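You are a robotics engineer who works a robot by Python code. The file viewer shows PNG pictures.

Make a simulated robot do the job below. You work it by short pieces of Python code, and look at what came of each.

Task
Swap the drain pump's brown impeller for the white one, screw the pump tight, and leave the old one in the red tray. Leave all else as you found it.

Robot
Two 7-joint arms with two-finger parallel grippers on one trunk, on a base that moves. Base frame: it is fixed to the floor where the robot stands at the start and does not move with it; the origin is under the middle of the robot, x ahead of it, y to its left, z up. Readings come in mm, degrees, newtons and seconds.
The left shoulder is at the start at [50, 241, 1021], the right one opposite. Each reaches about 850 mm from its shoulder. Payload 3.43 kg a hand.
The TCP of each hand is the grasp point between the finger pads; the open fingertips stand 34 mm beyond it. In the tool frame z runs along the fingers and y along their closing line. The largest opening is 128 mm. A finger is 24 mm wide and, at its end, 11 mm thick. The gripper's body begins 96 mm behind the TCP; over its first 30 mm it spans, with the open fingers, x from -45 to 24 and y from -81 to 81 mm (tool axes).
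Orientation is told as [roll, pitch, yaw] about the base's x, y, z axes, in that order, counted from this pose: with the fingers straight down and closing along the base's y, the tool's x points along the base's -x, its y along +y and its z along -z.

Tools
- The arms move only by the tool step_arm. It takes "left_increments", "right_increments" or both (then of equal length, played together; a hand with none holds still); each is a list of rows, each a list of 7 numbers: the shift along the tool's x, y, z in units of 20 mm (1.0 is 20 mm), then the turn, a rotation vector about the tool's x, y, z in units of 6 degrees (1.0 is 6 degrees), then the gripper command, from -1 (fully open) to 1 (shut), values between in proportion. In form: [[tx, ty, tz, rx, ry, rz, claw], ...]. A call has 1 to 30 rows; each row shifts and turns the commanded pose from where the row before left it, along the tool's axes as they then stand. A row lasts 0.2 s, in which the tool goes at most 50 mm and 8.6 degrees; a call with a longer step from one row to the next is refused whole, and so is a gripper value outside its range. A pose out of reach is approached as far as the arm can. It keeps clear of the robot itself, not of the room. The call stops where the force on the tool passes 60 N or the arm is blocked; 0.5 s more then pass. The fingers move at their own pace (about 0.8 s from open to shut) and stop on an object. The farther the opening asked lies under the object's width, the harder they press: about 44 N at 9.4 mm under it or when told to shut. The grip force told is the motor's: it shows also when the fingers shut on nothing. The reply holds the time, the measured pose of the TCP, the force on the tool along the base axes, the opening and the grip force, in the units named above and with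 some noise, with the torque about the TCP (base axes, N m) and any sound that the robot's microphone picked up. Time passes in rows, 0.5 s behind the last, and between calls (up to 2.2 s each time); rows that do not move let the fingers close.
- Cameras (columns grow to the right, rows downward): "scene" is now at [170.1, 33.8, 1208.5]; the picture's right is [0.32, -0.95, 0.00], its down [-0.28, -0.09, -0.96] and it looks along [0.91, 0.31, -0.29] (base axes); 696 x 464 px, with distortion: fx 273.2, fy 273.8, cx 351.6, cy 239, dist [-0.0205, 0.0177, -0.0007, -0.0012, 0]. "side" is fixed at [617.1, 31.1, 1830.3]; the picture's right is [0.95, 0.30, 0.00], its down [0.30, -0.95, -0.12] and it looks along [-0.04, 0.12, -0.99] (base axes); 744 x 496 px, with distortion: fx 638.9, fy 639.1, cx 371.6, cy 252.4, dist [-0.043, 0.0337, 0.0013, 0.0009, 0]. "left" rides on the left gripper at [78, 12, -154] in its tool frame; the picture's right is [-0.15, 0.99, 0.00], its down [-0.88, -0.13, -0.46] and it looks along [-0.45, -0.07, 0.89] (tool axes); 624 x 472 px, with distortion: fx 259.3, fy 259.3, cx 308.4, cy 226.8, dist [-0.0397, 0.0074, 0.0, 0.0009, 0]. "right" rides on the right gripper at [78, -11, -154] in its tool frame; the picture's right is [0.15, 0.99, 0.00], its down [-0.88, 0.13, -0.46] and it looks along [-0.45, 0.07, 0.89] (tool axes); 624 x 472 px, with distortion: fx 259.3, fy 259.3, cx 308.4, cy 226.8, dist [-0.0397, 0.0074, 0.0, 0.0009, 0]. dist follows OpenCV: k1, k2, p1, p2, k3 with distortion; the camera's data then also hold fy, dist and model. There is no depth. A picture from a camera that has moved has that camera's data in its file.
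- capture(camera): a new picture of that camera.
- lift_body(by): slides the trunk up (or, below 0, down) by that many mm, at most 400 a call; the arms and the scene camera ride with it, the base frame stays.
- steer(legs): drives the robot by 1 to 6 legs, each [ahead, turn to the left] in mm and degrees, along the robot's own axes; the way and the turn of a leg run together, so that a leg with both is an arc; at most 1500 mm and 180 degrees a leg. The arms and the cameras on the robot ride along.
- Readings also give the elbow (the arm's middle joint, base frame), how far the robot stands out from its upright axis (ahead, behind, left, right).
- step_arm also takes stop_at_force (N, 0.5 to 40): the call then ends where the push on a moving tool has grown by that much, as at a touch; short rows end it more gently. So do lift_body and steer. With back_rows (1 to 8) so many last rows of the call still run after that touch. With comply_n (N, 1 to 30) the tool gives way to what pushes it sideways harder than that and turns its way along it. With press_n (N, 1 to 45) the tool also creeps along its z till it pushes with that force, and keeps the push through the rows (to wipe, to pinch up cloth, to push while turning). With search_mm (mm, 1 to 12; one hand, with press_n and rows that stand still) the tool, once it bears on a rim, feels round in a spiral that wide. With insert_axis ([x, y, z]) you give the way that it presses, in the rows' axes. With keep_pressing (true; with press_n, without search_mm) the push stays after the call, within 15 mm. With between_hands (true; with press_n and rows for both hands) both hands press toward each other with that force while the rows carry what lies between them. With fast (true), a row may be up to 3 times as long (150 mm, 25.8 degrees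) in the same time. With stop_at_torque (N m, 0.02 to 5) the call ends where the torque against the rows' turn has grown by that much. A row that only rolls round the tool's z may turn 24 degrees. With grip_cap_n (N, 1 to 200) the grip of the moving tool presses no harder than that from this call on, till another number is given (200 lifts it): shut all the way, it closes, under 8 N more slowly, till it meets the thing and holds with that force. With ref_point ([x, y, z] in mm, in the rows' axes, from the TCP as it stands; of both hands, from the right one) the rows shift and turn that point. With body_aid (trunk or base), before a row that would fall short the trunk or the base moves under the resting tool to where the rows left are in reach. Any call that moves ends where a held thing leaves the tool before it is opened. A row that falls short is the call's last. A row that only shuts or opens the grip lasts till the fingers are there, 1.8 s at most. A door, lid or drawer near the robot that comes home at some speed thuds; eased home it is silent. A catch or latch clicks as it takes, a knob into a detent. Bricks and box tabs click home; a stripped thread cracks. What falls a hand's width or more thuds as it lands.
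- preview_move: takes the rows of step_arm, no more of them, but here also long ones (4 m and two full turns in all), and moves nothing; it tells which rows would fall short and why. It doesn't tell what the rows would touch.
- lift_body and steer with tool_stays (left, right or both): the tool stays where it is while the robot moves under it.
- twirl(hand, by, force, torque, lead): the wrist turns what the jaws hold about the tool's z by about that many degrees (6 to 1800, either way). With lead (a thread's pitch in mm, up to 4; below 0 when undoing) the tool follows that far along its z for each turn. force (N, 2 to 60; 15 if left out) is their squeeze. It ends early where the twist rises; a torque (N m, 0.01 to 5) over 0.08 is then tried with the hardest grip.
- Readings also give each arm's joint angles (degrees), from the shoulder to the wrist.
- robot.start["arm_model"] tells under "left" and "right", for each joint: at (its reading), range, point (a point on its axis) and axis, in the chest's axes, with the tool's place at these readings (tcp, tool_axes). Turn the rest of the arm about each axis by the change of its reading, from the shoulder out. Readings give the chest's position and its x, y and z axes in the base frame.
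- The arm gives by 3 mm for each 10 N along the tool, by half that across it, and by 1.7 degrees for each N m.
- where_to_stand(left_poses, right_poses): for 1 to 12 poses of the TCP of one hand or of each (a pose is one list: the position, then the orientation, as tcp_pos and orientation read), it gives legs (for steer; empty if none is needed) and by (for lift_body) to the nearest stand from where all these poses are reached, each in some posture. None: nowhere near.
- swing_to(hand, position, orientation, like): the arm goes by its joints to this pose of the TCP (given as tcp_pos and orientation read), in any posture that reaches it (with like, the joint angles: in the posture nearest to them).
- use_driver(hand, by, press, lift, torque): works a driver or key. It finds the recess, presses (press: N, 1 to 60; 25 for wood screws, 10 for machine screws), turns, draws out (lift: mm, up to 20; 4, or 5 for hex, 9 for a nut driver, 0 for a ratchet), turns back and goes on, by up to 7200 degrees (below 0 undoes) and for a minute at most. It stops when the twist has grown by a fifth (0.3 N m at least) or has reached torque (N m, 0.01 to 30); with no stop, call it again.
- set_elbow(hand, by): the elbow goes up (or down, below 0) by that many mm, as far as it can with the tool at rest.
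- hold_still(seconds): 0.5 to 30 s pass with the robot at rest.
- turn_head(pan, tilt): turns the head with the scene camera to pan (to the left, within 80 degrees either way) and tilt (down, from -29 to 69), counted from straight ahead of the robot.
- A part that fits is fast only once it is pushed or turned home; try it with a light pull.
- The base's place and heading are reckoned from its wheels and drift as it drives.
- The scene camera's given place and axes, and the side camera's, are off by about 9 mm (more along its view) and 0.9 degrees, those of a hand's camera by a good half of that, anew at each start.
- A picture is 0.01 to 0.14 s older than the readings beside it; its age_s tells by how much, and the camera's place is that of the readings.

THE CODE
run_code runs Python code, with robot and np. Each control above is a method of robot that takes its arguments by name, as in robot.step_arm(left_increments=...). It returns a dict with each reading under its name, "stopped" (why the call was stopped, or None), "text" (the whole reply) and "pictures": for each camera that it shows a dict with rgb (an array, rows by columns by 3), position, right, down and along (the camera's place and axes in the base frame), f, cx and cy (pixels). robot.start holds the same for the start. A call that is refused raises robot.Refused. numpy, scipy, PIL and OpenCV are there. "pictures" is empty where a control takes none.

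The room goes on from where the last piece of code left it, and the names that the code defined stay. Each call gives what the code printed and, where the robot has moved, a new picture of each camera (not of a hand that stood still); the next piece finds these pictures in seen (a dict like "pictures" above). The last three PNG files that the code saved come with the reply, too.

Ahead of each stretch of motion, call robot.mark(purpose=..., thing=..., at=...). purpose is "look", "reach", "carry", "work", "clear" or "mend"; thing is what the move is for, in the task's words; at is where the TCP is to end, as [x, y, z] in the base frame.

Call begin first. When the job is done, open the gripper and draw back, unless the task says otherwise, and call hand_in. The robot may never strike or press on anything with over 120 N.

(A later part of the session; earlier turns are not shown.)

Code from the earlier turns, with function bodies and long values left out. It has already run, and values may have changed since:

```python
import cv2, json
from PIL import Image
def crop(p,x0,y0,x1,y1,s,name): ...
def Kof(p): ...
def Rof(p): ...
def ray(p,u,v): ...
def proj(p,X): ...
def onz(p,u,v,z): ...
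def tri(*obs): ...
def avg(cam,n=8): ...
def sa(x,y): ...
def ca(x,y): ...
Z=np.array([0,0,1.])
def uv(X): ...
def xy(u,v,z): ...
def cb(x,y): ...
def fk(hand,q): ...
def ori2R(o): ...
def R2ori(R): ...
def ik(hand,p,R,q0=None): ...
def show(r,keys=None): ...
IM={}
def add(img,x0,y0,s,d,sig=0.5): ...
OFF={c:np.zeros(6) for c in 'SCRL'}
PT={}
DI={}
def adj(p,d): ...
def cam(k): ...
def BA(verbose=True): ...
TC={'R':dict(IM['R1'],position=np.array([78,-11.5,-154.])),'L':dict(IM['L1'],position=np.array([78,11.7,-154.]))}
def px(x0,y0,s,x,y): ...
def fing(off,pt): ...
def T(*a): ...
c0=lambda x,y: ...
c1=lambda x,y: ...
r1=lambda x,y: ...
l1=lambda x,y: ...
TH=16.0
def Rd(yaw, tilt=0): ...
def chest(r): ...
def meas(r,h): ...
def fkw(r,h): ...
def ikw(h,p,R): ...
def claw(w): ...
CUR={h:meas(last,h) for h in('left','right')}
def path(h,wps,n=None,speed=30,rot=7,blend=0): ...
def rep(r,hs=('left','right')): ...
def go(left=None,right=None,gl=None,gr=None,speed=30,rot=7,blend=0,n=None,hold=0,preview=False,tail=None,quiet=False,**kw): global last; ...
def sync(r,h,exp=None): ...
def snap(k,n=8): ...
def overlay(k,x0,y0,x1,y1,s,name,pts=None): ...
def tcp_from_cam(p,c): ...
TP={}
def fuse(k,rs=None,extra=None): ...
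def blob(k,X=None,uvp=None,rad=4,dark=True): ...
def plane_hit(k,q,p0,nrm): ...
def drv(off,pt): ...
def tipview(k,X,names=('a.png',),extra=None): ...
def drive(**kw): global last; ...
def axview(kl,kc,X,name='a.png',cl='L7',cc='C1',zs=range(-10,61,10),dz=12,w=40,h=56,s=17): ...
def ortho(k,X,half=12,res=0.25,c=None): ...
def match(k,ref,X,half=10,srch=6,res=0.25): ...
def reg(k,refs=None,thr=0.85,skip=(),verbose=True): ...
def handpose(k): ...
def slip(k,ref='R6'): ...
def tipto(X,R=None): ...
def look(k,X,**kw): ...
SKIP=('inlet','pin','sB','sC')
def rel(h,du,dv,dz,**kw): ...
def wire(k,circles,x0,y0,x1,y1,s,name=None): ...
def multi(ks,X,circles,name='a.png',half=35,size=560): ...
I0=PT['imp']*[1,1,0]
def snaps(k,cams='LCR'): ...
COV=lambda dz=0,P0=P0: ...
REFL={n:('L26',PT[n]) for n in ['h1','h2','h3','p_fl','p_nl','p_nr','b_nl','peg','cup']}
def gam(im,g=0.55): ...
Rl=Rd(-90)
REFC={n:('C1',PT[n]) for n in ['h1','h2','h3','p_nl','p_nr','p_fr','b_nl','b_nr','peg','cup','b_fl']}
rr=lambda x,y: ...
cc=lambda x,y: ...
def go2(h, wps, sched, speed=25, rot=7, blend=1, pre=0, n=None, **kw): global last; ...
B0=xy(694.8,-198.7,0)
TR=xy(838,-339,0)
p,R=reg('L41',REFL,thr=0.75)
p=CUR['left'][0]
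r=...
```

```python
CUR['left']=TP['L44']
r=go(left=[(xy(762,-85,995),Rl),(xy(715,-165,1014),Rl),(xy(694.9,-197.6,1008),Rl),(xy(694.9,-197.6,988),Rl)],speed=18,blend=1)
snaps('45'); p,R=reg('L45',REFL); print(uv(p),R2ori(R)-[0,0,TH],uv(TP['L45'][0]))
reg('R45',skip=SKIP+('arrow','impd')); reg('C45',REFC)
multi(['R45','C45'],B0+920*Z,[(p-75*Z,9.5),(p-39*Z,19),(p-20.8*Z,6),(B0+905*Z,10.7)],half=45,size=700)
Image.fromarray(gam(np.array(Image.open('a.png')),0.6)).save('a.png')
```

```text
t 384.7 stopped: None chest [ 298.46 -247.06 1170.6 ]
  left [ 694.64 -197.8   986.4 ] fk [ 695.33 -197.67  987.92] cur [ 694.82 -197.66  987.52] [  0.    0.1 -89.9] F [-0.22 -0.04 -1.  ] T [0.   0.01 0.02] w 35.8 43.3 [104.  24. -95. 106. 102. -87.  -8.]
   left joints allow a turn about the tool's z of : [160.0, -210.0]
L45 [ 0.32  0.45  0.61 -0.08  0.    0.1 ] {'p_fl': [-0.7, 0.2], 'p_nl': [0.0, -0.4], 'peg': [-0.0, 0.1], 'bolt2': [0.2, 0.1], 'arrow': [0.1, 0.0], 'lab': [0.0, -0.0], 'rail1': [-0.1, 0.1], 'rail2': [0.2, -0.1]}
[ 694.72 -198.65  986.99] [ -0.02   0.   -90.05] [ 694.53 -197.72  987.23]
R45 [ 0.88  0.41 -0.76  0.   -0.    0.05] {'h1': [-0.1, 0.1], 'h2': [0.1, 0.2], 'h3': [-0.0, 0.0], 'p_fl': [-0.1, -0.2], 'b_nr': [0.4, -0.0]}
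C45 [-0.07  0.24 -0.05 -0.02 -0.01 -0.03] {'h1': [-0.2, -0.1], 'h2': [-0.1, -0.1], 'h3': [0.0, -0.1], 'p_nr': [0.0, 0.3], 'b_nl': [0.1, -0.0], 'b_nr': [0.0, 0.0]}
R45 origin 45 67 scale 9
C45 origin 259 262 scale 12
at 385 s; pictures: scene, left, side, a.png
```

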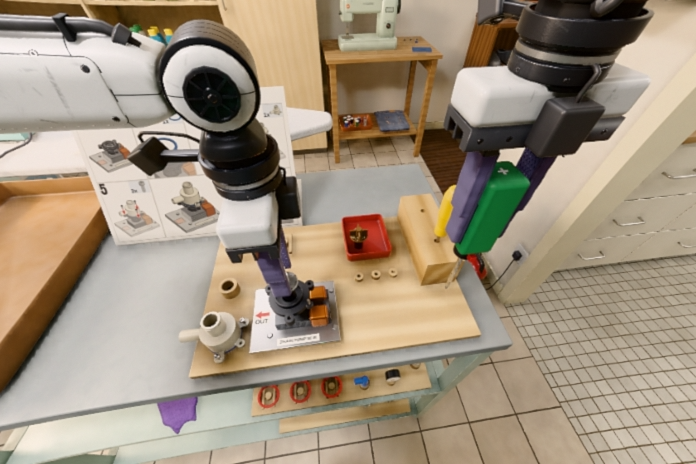

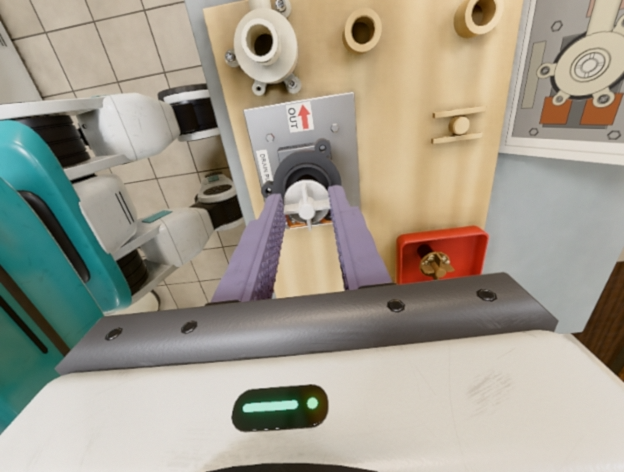

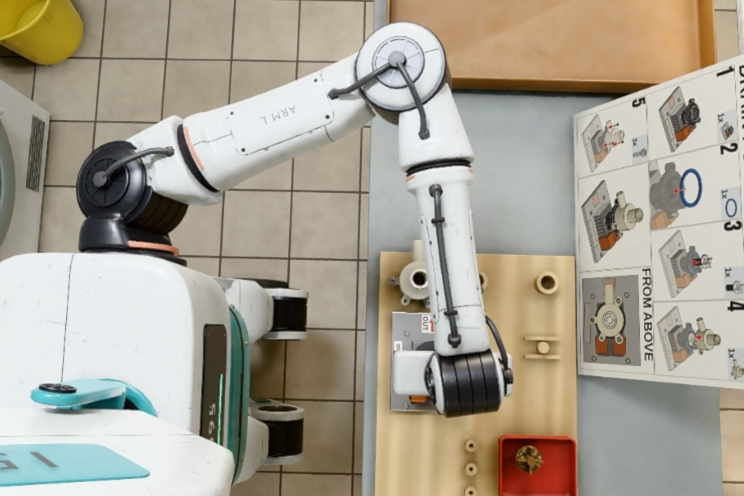

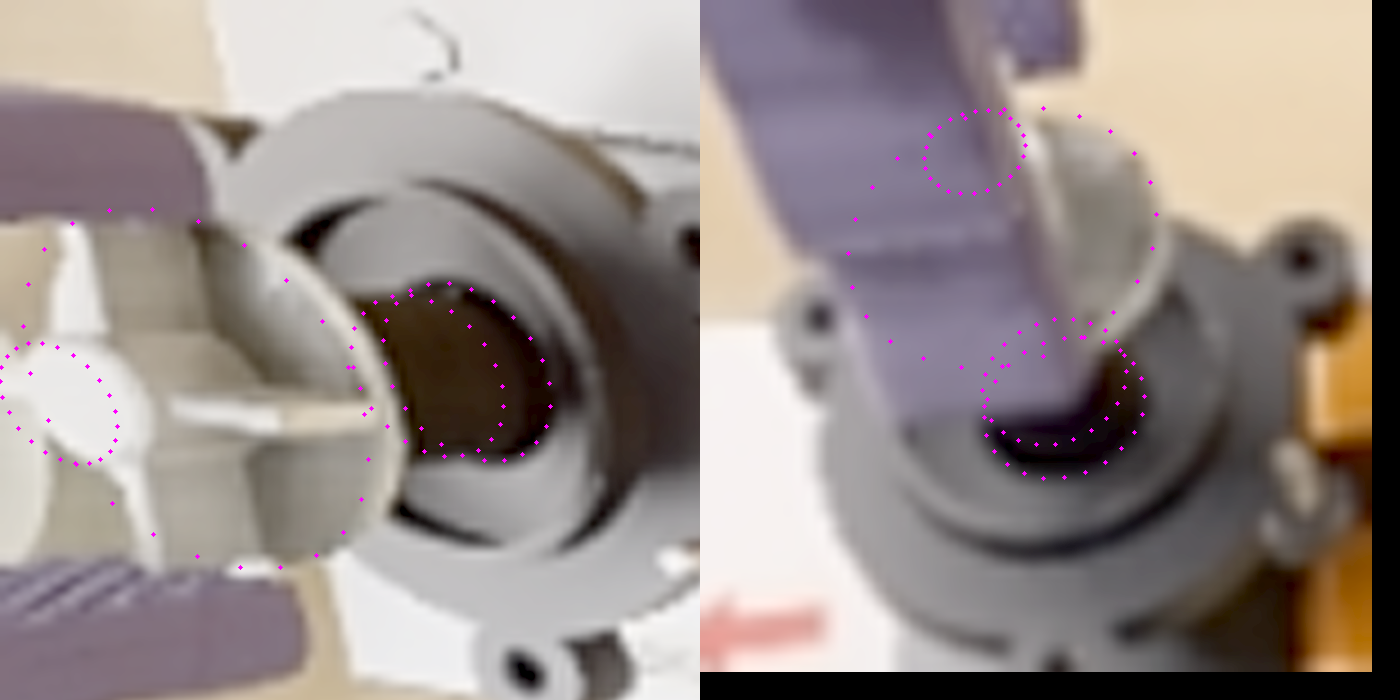

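```python
a=crop(IM['L45'],270,170,345,240,9,'a.png'); b=crop(IM['R45'],30,80,105,150,9,'a.png'); c=crop(IM['L38'],270,170,345,240,9,'a.png'); d=crop(IM['R38'],12,80,87,150,9,'a.png')
Image.fromarray(np.vstack([np.hstack([a,b]),np.hstack([c,d])])).save('a.png')
reg('R38',skip=SKIP+('arrow','impd'))
```

```text
R38 [ 0.8   0.38 -0.34 -0.03  0.01  0.08] {'h1': [-0.1, 0.1], 'h2': [0.0, 0.2], 'h3': [-0.0, 0.0], 'p_fl': [0.0, -0.4], 'p_nl': [-0.1, 0.1], 'b_nr': [0.4, -0.1]}
at 385 s; pictures: a.png
```

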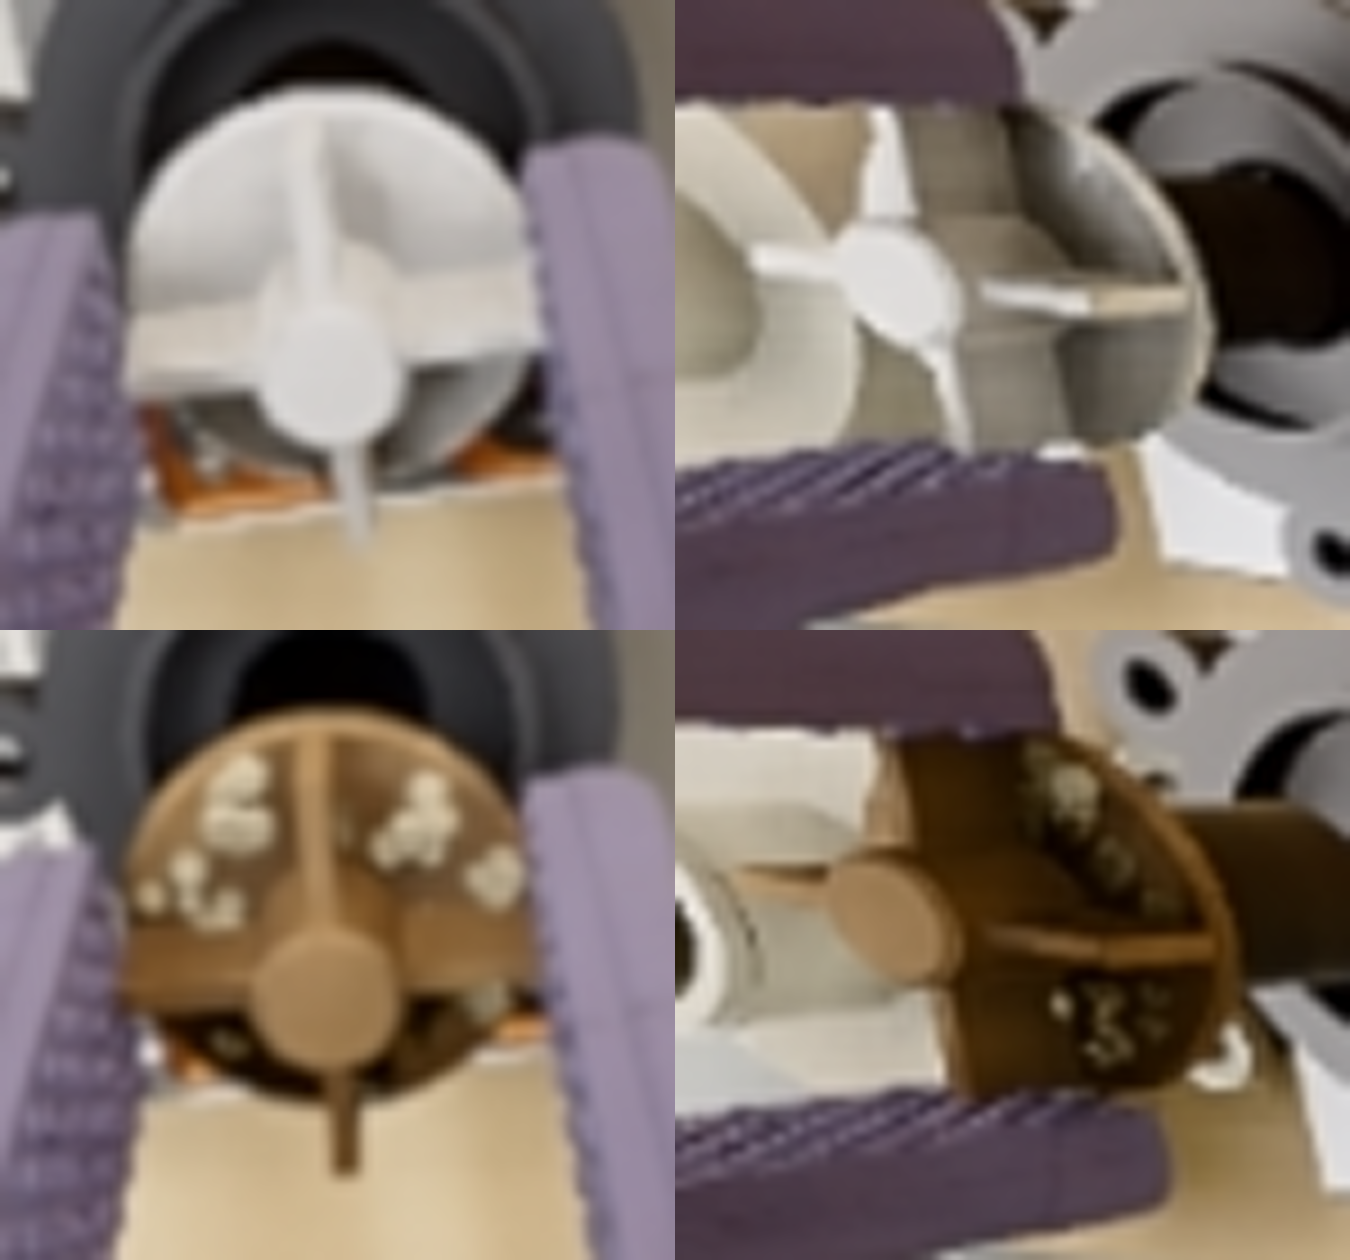

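```python
for n,a,b in [('hub',(333,376),(893,284)),('vane R',(357,550),(1088,305))]:
    X,e=T(('L45',px(270,170,9,*a)),('R45',px(30,80,9,b[0]-675,b[1]))); print('white',n,X,e,X-uv(handpose('L45')[0]))
for n,a,b in [('hub',(326,1002),(888,921)),('vane R',(346,1175),(1100,950))]:
    X,e=T(('L38',px(270,170,9,a[0],a[1]-630)),('R38',px(12,80,9,b[0]-675,b[1]-630))); print('brown',n,X,e,X-uv(handpose('L38')[0]))
```

```text
white hub [ 694.88 -199.85  964.45] [0.16 0.16] [  0.16  -1.2  -22.54]
white vane R [ 694.36 -218.18  961.15] [0.48 0.48] [ -0.36 -19.53 -25.83]
brown hub [ 695.2  -199.72  983.38] [0.45 0.45] [  0.09   0.17 -20.46]
brown vane R [ 694.15 -217.77  979.92] [0.62 0.62] [ -0.96 -17.88 -23.93]
at 385 s; pictures: none, as the robot has not moved
```

```python
CUR['left']=handpose('L45')
r=go(left=[(xy(694.6,-197.5,984),Rl),(xy(694.6,-197.6,946),Rl)],speed=3,stop_at_force=4)
snaps('46'); p,R=reg('L46',REFL); print(uv(p),R2ori(R)-[0,0,TH],uv(TP['L46'][0]))
DI['R46']=DI['R45']
multi(['L46','R46'],B0+915*Z,[(B0+926.8*Z,6)],half=45,size=700)
```

```text
t 388.2 stopped: stopped in row 15 (left hand): the force on the tool changed by as much as was asked; the commanded pose now lies on the row's line, as far along as the tool got chest [ 298.24 -247.1  1171.4 ]
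  left [ 695.05 -198.54  950.4 ] fk [ 695.09 -196.07  950.46] cur [ 695.05 -198.54  950.4 ] [  0.1   0.1 -90. ] F [ 0.55 -0.27  0.4 ] T [0.   0.01 0.01] w 35.8 43.9 [101.  24. -99. 107.  98. -83.  -7.]
   left joints allow a turn about the tool's z of : [160.0, -180.0]
   stopped in row 15 (left hand) : the force on the tool changed by as much as was asked; the commanded pose now lies on the row's line, as far along as the tool got
L46 [-0.28  0.18  0.78 -0.04 -0.08  0.11] {'p_fl': [-0.5, 0.3], 'p_nl': [-0.2, -0.3], 'peg': [-0.1, 0.1], 'bolt1': [0.0, -0.1], 'bolt2': [0.2, 0.1], 'arrow': [0.1, 0.1], 'lab': [0.2, -0.1], 'rail1': [-0.0, 0.1], 'rail2': [0.2, -0.1]}
[ 694.11 -197.76  949.67] [ -0.01   0.09 -90.11] [ 694.73 -197.22  950.22]
L46 origin 251 148 scale 6
R46 origin 50 68 scale 9
at 388 s; pictures: scene, left, side, a.png
```

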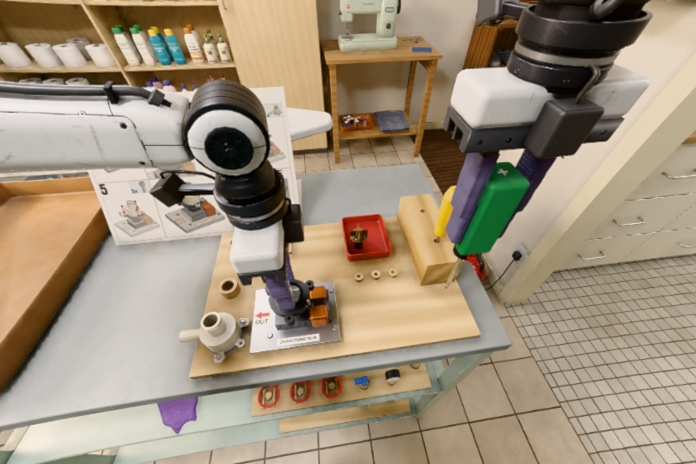

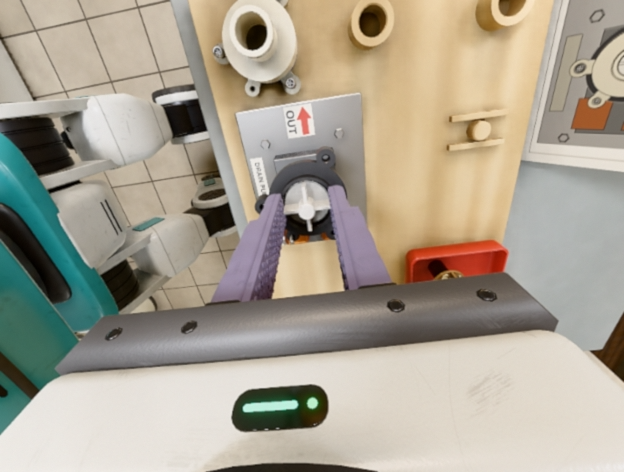

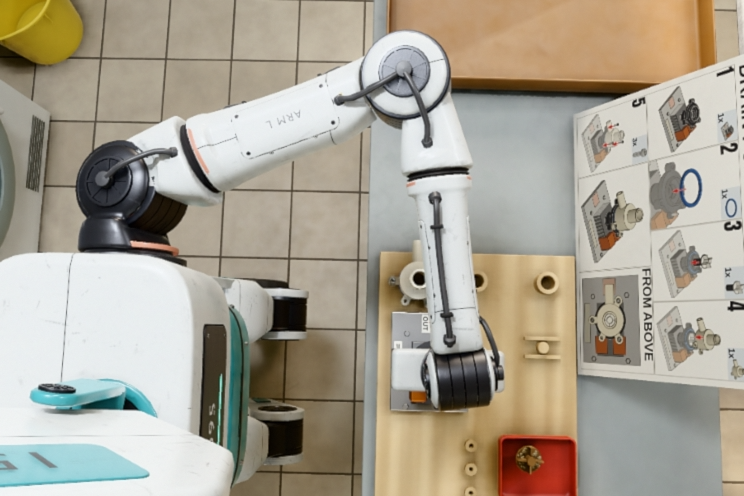

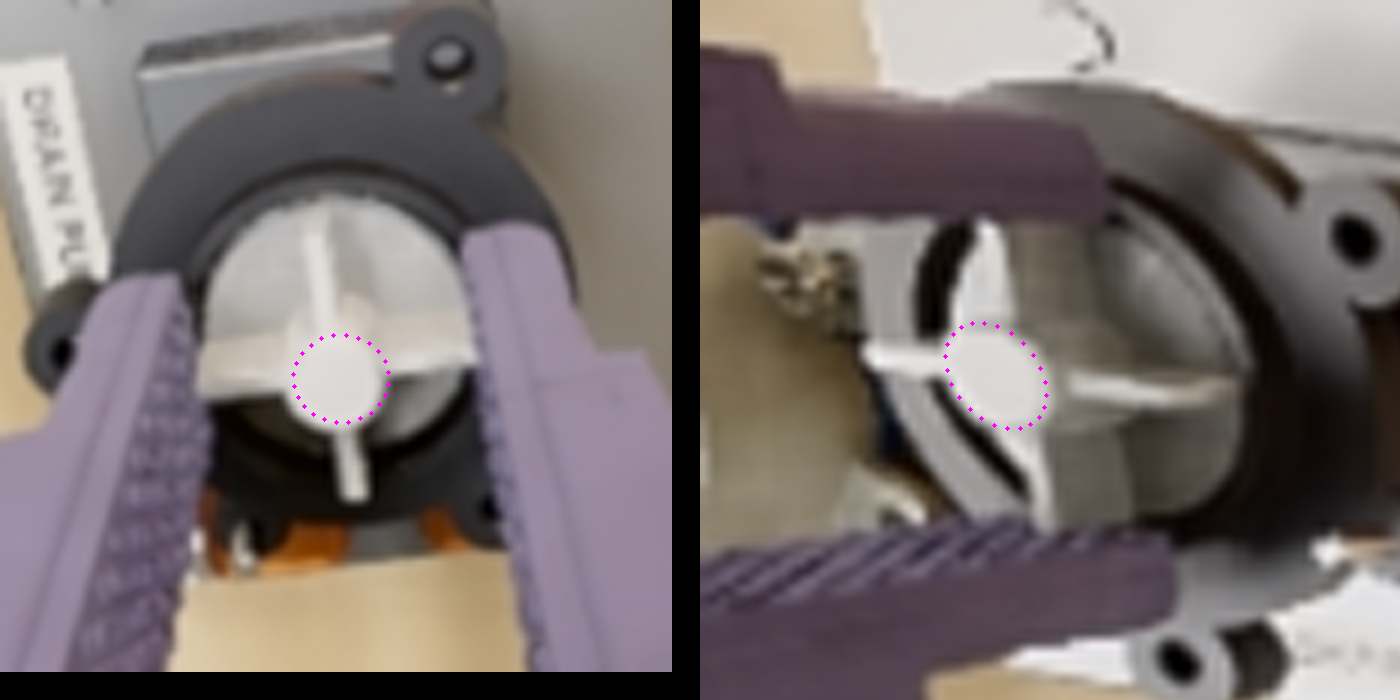

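```python
CUR['left']=handpose('L46')
robot.mark(purpose='work',thing='white impeller',at=CUR['left'][0].tolist())
r=rel('left',0.3,0,0,n=1,hold=6,press_n=20)
snaps('47','LR'); p,R=reg('L47',REFL,verbose=False); print(uv(p),R2ori(R)-[0,0,TH],uv(TP['L47'][0]))
reg('R47',skip=SKIP+('arrow','impd'),verbose=False)
multi(['L47','R47'],B0+915*Z,[(B0+926.8*Z,6)],half=45,size=700)
```

```text
t 389.8 stopped: None chest [ 296.38 -247.38 1171.4 ]
  left [ 695.12 -198.98  950.2 ] fk [ 694.2  -196.73  949.89] cur [ 695.12 -198.98  950.2 ] [  0.1   0.1 -89.9] F [-1.16  2.75 20.  ] T [ 0.15  0.19 -0.01] w 35.8 44.0 [100.  24. -99. 107.  98. -83.  -8.]
   left_mean force : [-2.63, 1.94, 18.66]
   right_mean force : [0.07, 0.27, -3.25]
   left joints allow a turn about the tool's z of : [160.0, -180.0]
[ 694.26 -198.22  949.59] [  0.03   0.08 -90.07] [ 694.52 -197.77  949.9 ]
L47 origin 251 148 scale 6
R47 origin 50 67 scale 9
at 390 s; pictures: scene, side, a.png
```

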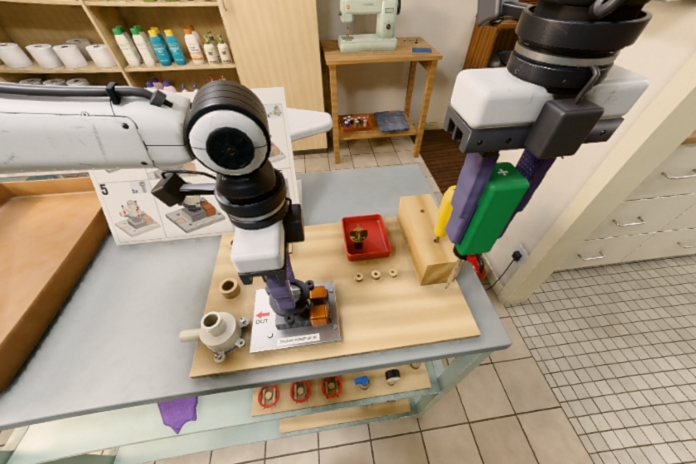

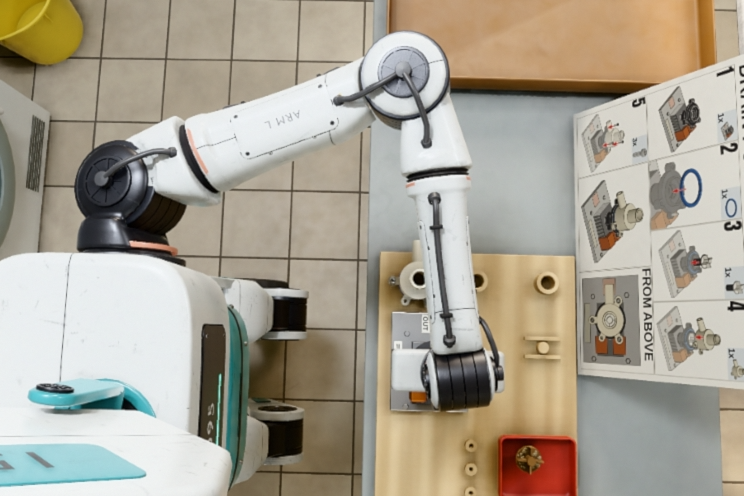

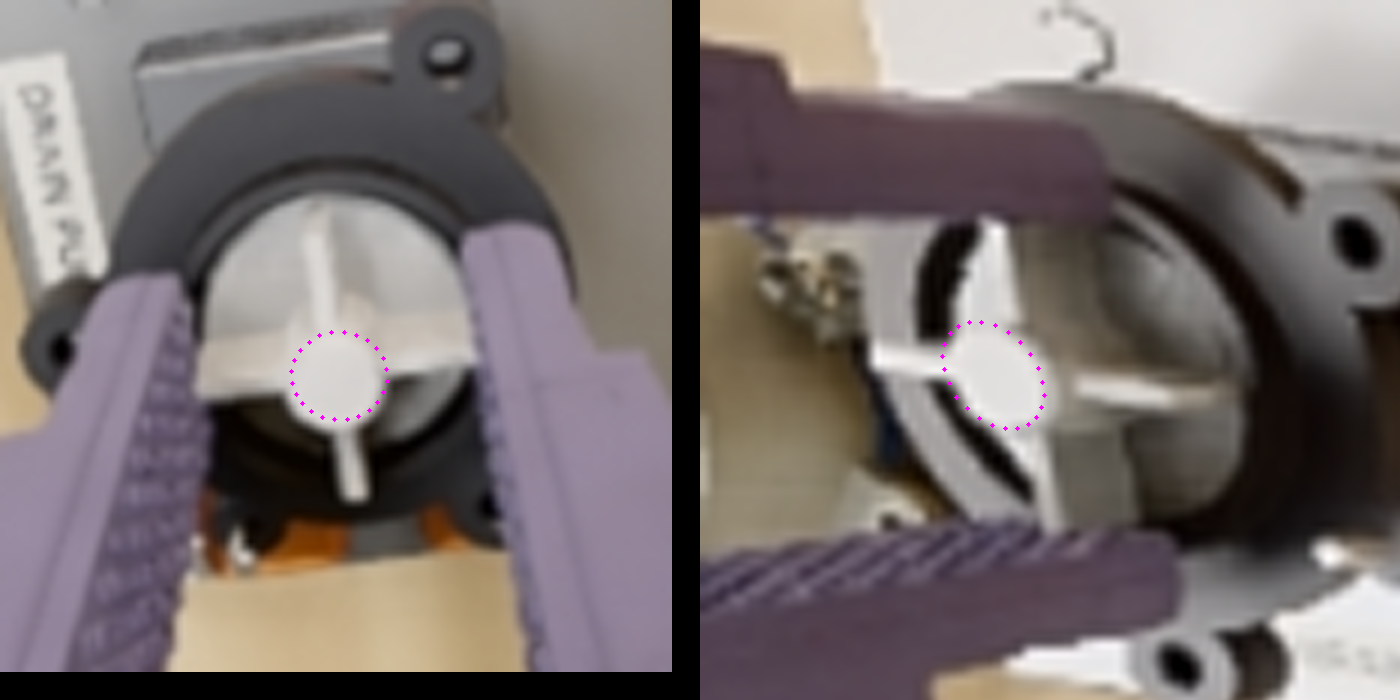

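```python
CUR['left']=handpose('L47')
r=rel('left',0,0,8.5,speed=1.7,hold=3)
snaps('48','LR'); p,R=reg('L48',REFL,verbose=False); print(uv(p),R2ori(R)-[0,0,TH],uv(TP['L48'][0]))
reg('R48',skip=SKIP+('arrow','impd'),verbose=False)
multi(['L48','R48'],B0+915*Z,[(B0+926.8*Z,6)],half=45,size=700)
```

```text
t 391.7 stopped: None chest [ 297.73 -247.05 1171.5 ]
  left [ 694.9  -197.98  950.7 ] fk [ 694.29 -197.01  950.86] cur [ 694.9  -197.98  950.7 ] [  0.    0.1 -90. ] F [-0.57  0.9   0.1 ] T [0.01 0.02 0.  ] w 35.8 44.3 [100.  24. -99. 107.  98. -83.  -8.]
   left_mean force : [-0.24, 0.05, -0.06]
   right_mean force : [-0.4, -0.26, -3.1]
   left joints allow a turn about the tool's z of : [160.0, -180.0]
[ 694.49 -198.28  949.8 ] [ -0.03   0.04 -90.11] [ 694.24 -197.26  950.39]
L48 origin 250 148 scale 6
R48 origin 50 68 scale 9
at 392 s; pictures: scene, side, a.png
```

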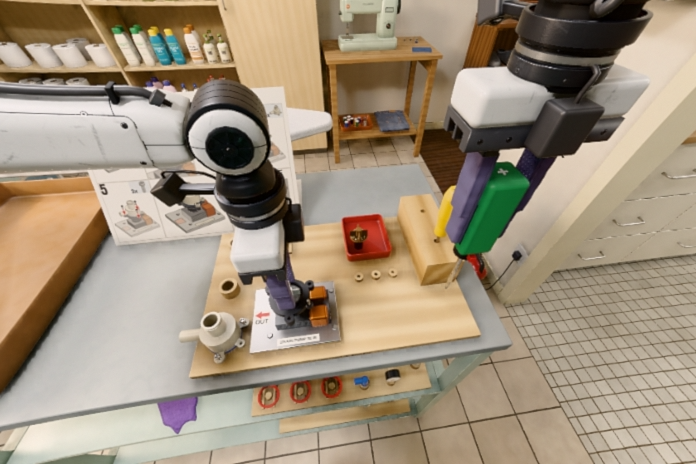

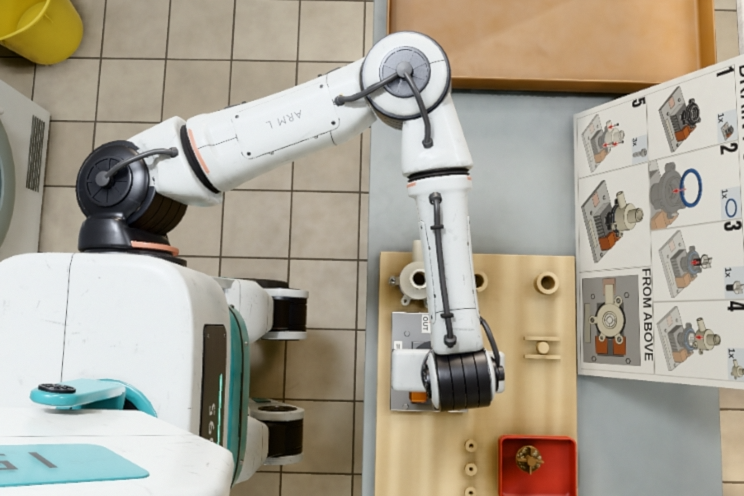

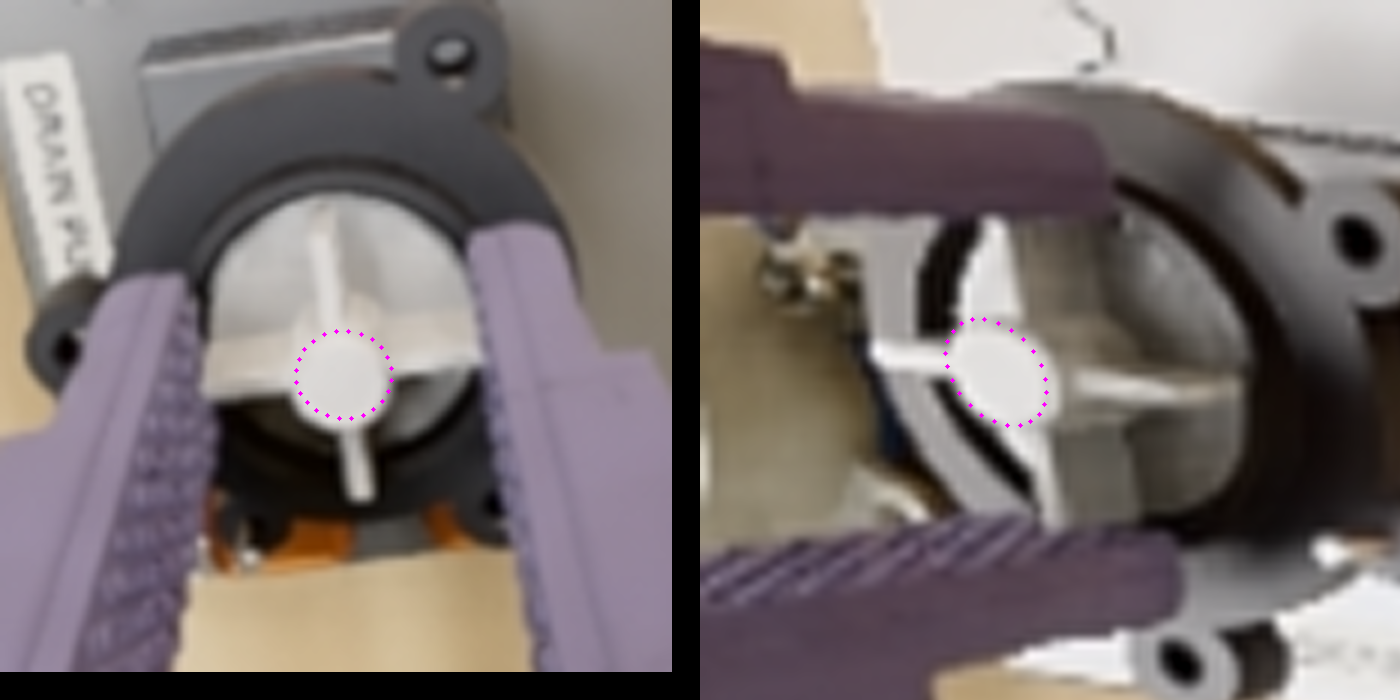

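```python
CUR['left']=handpose('L48')
r=rel('left',0,0,2.2,n=3,hold=3)
snaps('49','L'); p,R=reg('L49',REFL,verbose=False); print(uv(p),R2ori(R)-[0,0,TH],uv(TP['L49'][0]))
```

```text
t 393.0 stopped: None chest [ 297.73 -247.05 1171.5 ]
  left [ 694.29 -196.54  951.6 ] fk [ 694.97 -196.04  952.12] cur [ 694.43 -197.76  951.88] [  0.    0.1 -89.9] F [ 0.05 -0.54 -0.2 ] T [-0.05  0.04  0.01] w 35.8 44.5 [100.  24. -98. 107.  98. -83.  -8.]
   left_mean force : [0.35, -0.5, -0.62]
   right_mean force : [0.22, 0.02, -3.32]
   left joints allow a turn about the tool's z of : [160.0, -180.0]
[ 694.7  -197.39  951.33] [  0.01  -0.01 -90.1 ] [ 694.3  -196.04  951.84]
at 393 s; pictures: scene, side
```

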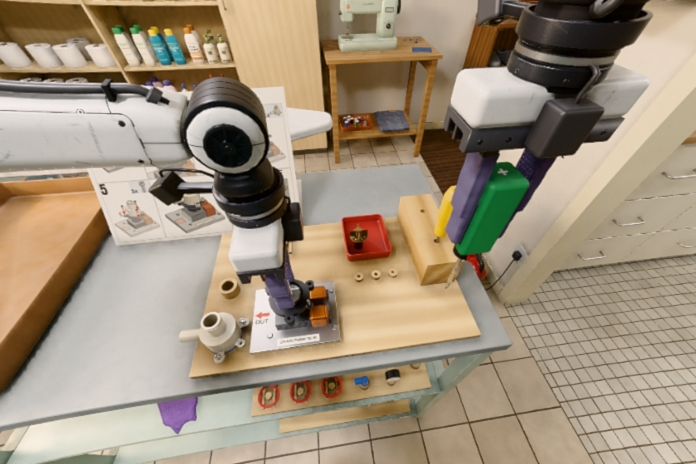

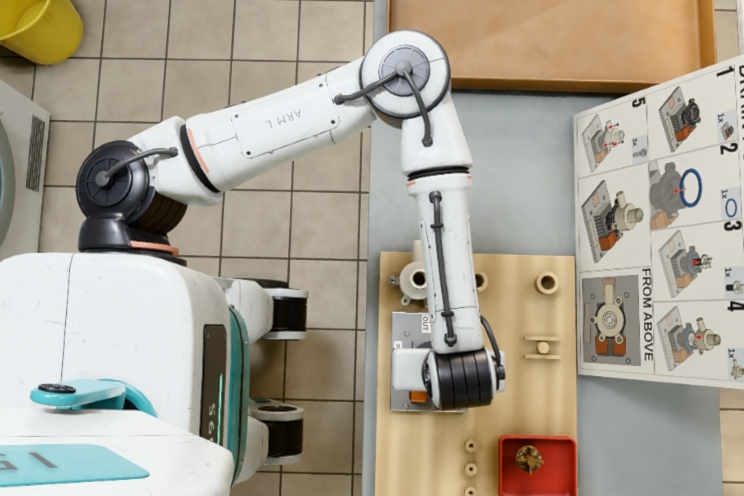

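```python
CUR['left']=handpose('L49')
robot.mark(purpose='work',thing='white impeller',at=xy(694.6,-197.5,949.4).tolist())
r=go(left=[(xy(694.6,-197.5,975),Rl)],speed=6,quiet=True)
r=go(left=[(xy(694.6,-197.3,946),Rl)],speed=4,stop_at_force=4)
snaps('50','L'); p,R=reg('L50',REFL,verbose=False); print(uv(p),R2ori(R)-[0,0,TH],uv(TP['L50'][0])); CUR['left']=(p,R)
r=rel('left',-0.4,0.7,0,n=3,hold=5,press_n=32)
snaps('51','LR'); p,R=reg('L51',REFL,verbose=False); print(uv(p),R2ori(R)-[0,0,TH],uv(TP['L51'][0]))
reg('R51',skip=SKIP+('arrow','impd'),verbose=False)
multi(['L51','R51'],B0+915*Z,[(B0+926.8*Z,6)],half=45,size=700)
```

```text
t 396.8 stopped: stopped in row 9 (left hand): the force on the tool changed by as much as was asked; the commanded pose now lies on the row's line, as far along as the tool got chest [ 297.63 -247.03 1171.5 ]
  left [ 692.98 -197.09  951.6 ] fk [ 693.8  -195.71  950.36] cur [ 692.98 -197.09  951.6 ] [  0.4   0.  -89.4] F [0.75 0.4  0.2 ] T [ 0.01 -0.02  0.  ] w 35.8 44.2 [100.  24. -98. 108.  97. -83.  -6.]
   left joints allow a turn about the tool's z of : [160.0, -180.0]
   stopped in row 9 (left hand) : the force on the tool changed by as much as was asked; the commanded pose now lies on the row's line, as far along as the tool got
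[ 693.83 -197.46  949.79] [  0.43  -0.05 -89.56] [ 693.35 -196.32  950.33]
t 398.7 stopped: None chest [ 296.41 -247.29 1171.7 ]
  left [ 694.14 -197.02  947.5 ] fk [ 694.84 -196.9   948.48] cur [ 694.14 -197.02  947.5 ] [  0.8  -0.1 -89.5] F [-0.57  4.03 31.8 ] T [ 0.01  0.23 -0.04] w 35.8 44.1 [ 99.  24. -98. 108.  96. -83.  -6.]
   left_mean force : [-1.53, 1.76, 29.55]
   right_mean force : [-0.11, -0.02, -3.09]
   left joints allow a turn about the tool's z of : [160.0, -180.0]
[ 693.76 -198.29  947.49] [  0.72  -0.21 -89.64] [ 694.16 -196.83  947.48]
L51 origin 250 148 scale 6
R51 origin 49 67 scale 9
at 399 s; pictures: scene, left, side, a.png
```

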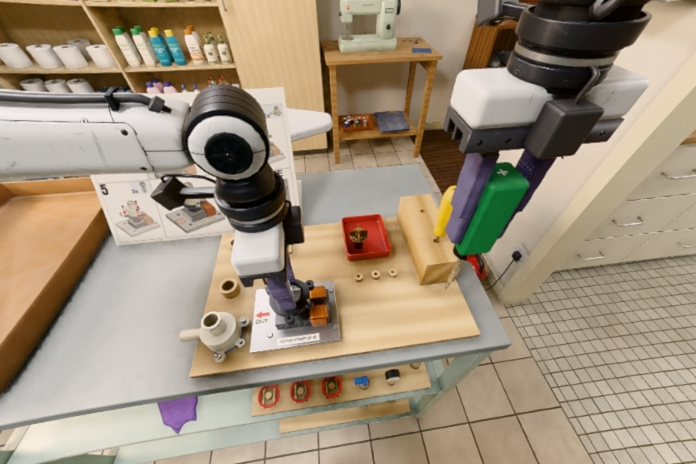

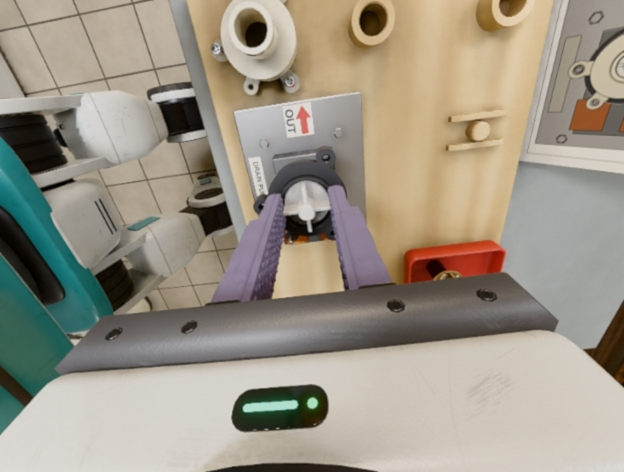

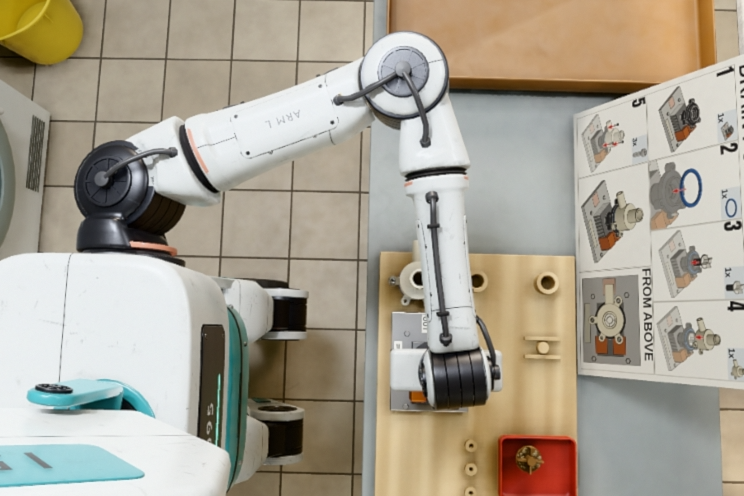

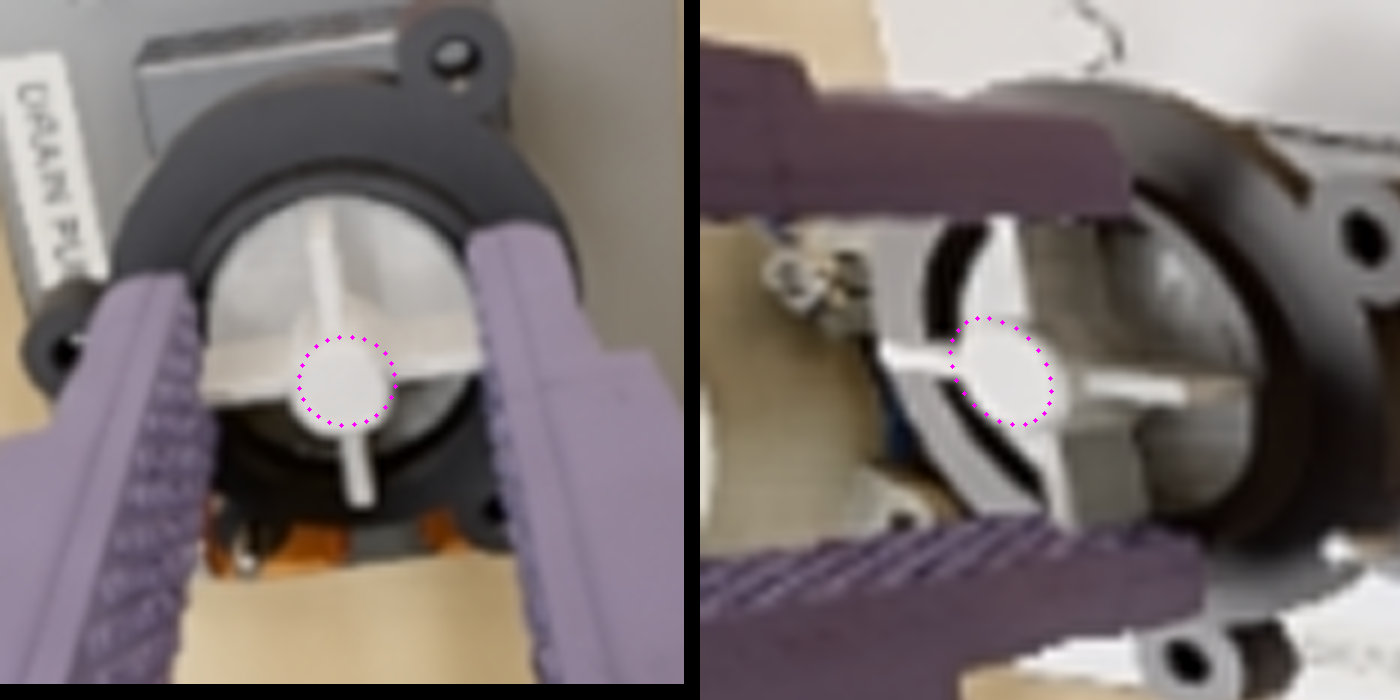

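```python
CUR['left']=handpose('L51')
def pulltest(k,first,step=0.7,nmax=5,lim=-2.5):
    z0=CUR['left'][0][2]
    for i in range(nmax):
        r=rel('left',0,0,first if i==0 else step,n=5 if i==0 else 1,hold=3,quiet=True)
        snaps(k,'L'); p,R=reg('L'+k,REFL,verbose=False); CUR['left']=(p,R); f=r['left_mean force']
        print(round(p[2]-z0,2),uv(f),r.get('heard'))
        if f[2]<lim or p[2]-z0>1.2: break
pulltest('52',13.2)
```

```text
0.14 [ 1.18 -1.75  2.94] None
0.14 [ 1.45 -1.67  2.1 ] None
0.14 [ 1.65 -2.19  1.61] None
0.14 [ 1.94 -2.57 -0.13] None
0.15 [ 2.16 -2.99 -1.54] None
at 404 s; pictures: scene, side
```

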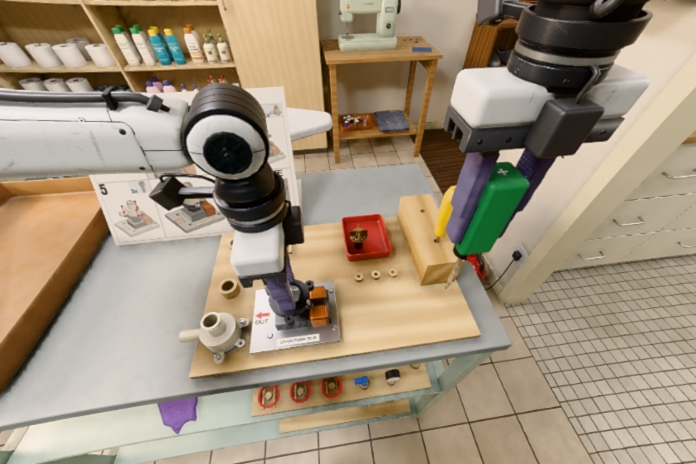

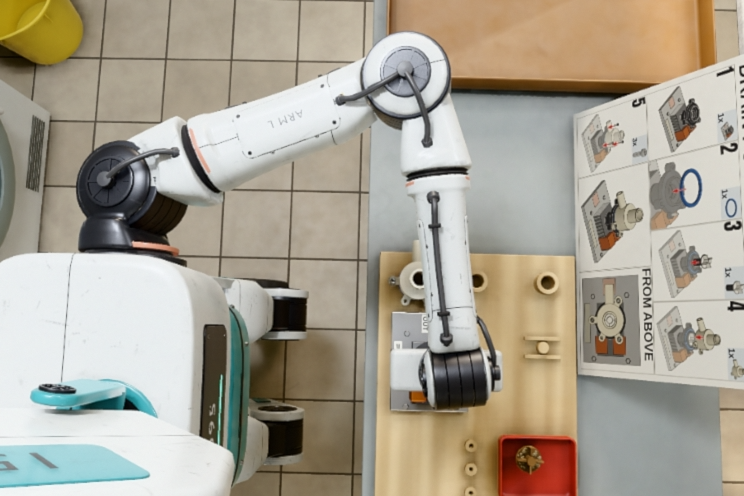

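```python
z0=CUR['left'][0][2]
r=rel('left',0.7,-1.1,0.9,n=2,hold=4)
snaps('53','L'); p,R=reg('L53',REFL,verbose=False); CUR['left']=(p,R); print(uv(p),p[2]-z0,uv(r['left_mean force']))
```

```text
t 405.3 stopped: None chest [ 297.39 -248.2  1170.8 ]
  left [ 694.18 -196.2   950.7 ] fk [ 693.57 -197.96  949.85] cur [ 694.29 -198.34  949.19] [  0.4   0.1 -89.4] F [ 0.63 -1.75 -1.8 ] T [-0.05 -0.02  0.01] w 35.8 43.6 [ 99.  24. -98. 108.  97. -84.  -6.]
   left_mean force : [0.96, -0.6, -1.0]
   right_mean force : [-0.19, 0.15, -3.14]
   left joints allow a turn about the tool's z of : [160.0, -180.0]
[ 694.13 -198.27  949.66] 2.0157045990018787 [ 0.75 -0.85 -1.  ]
at 405 s; pictures: scene, side
```

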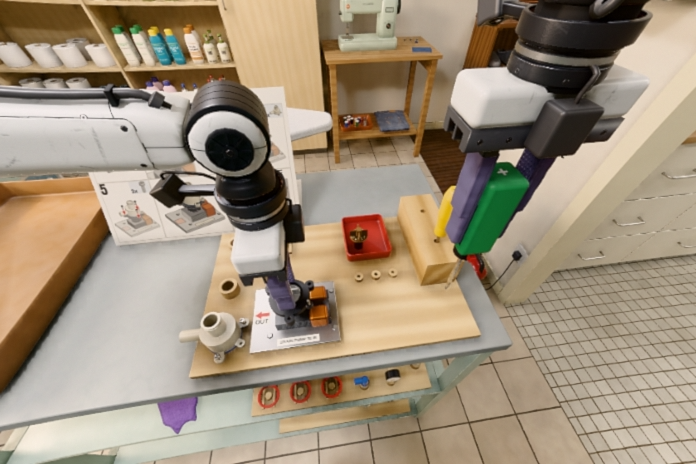

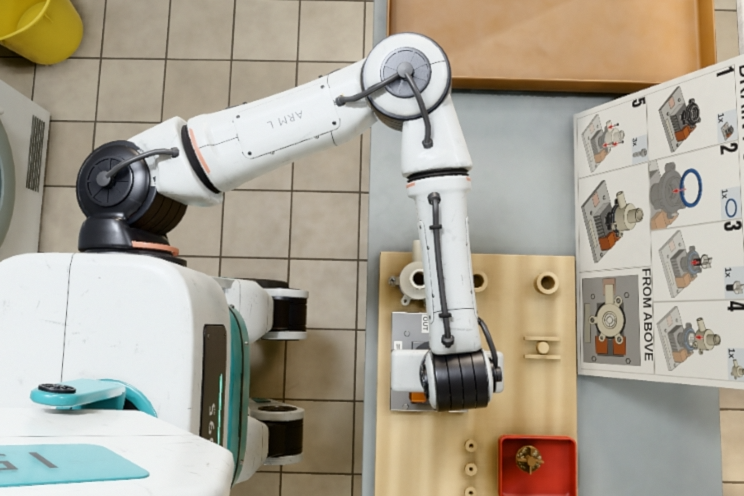

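```python
for k in ('33','34','36','47','51'):
    reg('R'+k,skip=SKIP+('arrow','impd'),verbose=False)
# local registration of the right camera on the housing's bosses
REFB={'bA':('R31',xy(656.53,-198.2,904.83)),'bC':('R31',xy(713.53,-231.61,903.87)),'h1':('R31',PT['h1']),'h3':('R31',PT['h3']),'pfr':('R31',PT['p_fr']),'pnr':('R31',PT['p_nr']),'coil':('R31',xy(700,-250,875))}
rows=[]
for k in ('33','34','36','47','51'):
    reg('R'+k,REFB,thr=0.8)
    X=B0+926.8*Z; ims=[]
    for c in 'LR':
        im,_=ortho(c+k,X,half=22,res=0.16); im=gam(im,0.8).copy(); n=im.shape[0]//2
        cv2.circle(im,(n,n),int(6.3/0.16),(255,0,255),1); ims.append(im)
    rows.append(np.vstack(ims))
Image.fromarray(np.hstack(rows)).save('a.png')
for k in ('34','36'):
    a,va=match('L'+k,'L33',B0+926.8*Z,half=7.5,srch=3,res=0.15); b,vb=match('R'+k,'R33',B0+926.8*Z,half=7.5,srch=3,res=0.15)
    print(k,va,vb,T(('L'+k,proj(cam('L'+k),a)[0]),('R'+k,proj(cam('R'+k),b)[0])))
```

```text
R33 [ 0.55  0.17 -0.3  -0.02  0.05  0.01] {'bA': [-0.1, 0.0], 'bC': [-0.0, -0.0], 'h1': [0.1, -0.0], 'h3': [-0.0, -0.1], 'pfr': [0.1, -0.1], 'pnr': [0.0, 0.2]}
R34 [ 0.48  0.21 -0.15 -0.03  0.04  0.03] {'bC': [0.1, 0.1], 'h1': [0.1, 0.0], 'h3': [0.1, 0.0], 'pfr': [0.1, 0.0], 'pnr': [0.2, 0.2], 'coil': [-4.0, -0.8]}
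R36 [ 0.47  0.27 -0.13 -0.05  0.03  0.05] {'bC': [0.1, 0.1], 'h1': [0.1, 0.1], 'h3': [0.1, 0.0], 'pfr': [0.1, -0.0], 'pnr': [0.2, 0.2], 'coil': [-4.0, -1.0]}
R47 [ 0.47  0.22 -0.36 -0.03  0.02  0.04] {'bC': [0.1, 0.1], 'h1': [0.1, -0.0], 'h3': [0.1, 0.0], 'pfr': [0.0, 0.0], 'pnr': [0.1, 0.3], 'coil': [-4.0, -1.1]}
R51 [ 0.65  0.33 -0.26 -0.05  0.03  0.07] {'bC': [0.1, 0.1], 'h1': [0.1, 0.0], 'h3': [0.1, 0.0], 'pfr': [0.1, 0.0], 'pnr': [0.1, 0.3], 'coil': [-4.2, -0.9]}
34 0.9568396806716919 0.9884476065635681 (array([ 694.98, -198.69,  926.78]), array([0.05, 0.05]))
36 0.9575536847114563 0.9697496294975281 (array([ 695.54, -198.53,  926.82]), array([0.14, 0.14]))
at 405 s; pictures: a.png
```

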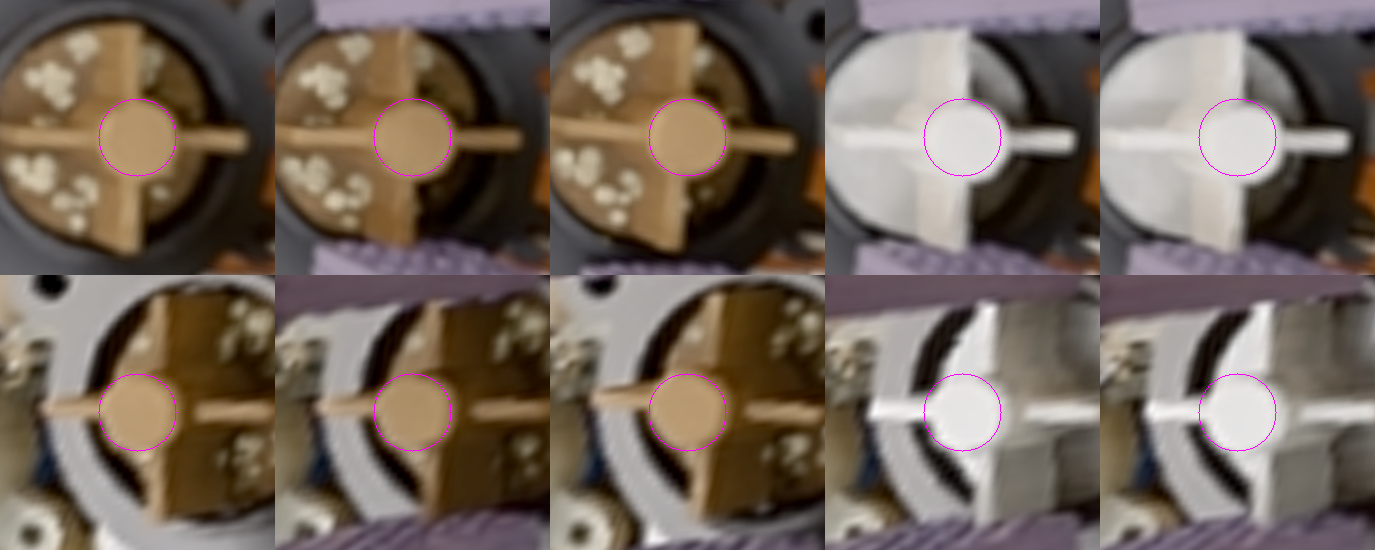

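```python
robot.mark(purpose='work',thing='white impeller',at=xy(694.6,-197.6,947.5).tolist())
r=go(left=[(xy(694.4,-198.2,960),Rl),(xy(694.6,-197.9,988),Rl)],speed=6,quiet=True)
snaps('54','LR'); p,R=reg('L54',REFL,verbose=False); print(uv(p),R2ori(R)-[0,0,TH],r['stopped'],r['left_grip_width']); CUR['left']=(p,R)
del REFB['coil']; reg('R54',REFB,thr=0.8,verbose=False); reg('R45',REFB,thr=0.8,verbose=False)
a=crop(IM['L54'],270,170,345,240,9,'a.png'); b=crop(IM['R54'],30,80,105,150,9,'a.png'); Image.fromarray(np.hstack([a,b])).save('a.png')
```

```text
[ 694.28 -197.96  986.49] [ -0.35   0.16 -90.1 ] None 35.8
at 407 s; pictures: scene, left, side, a.png
```

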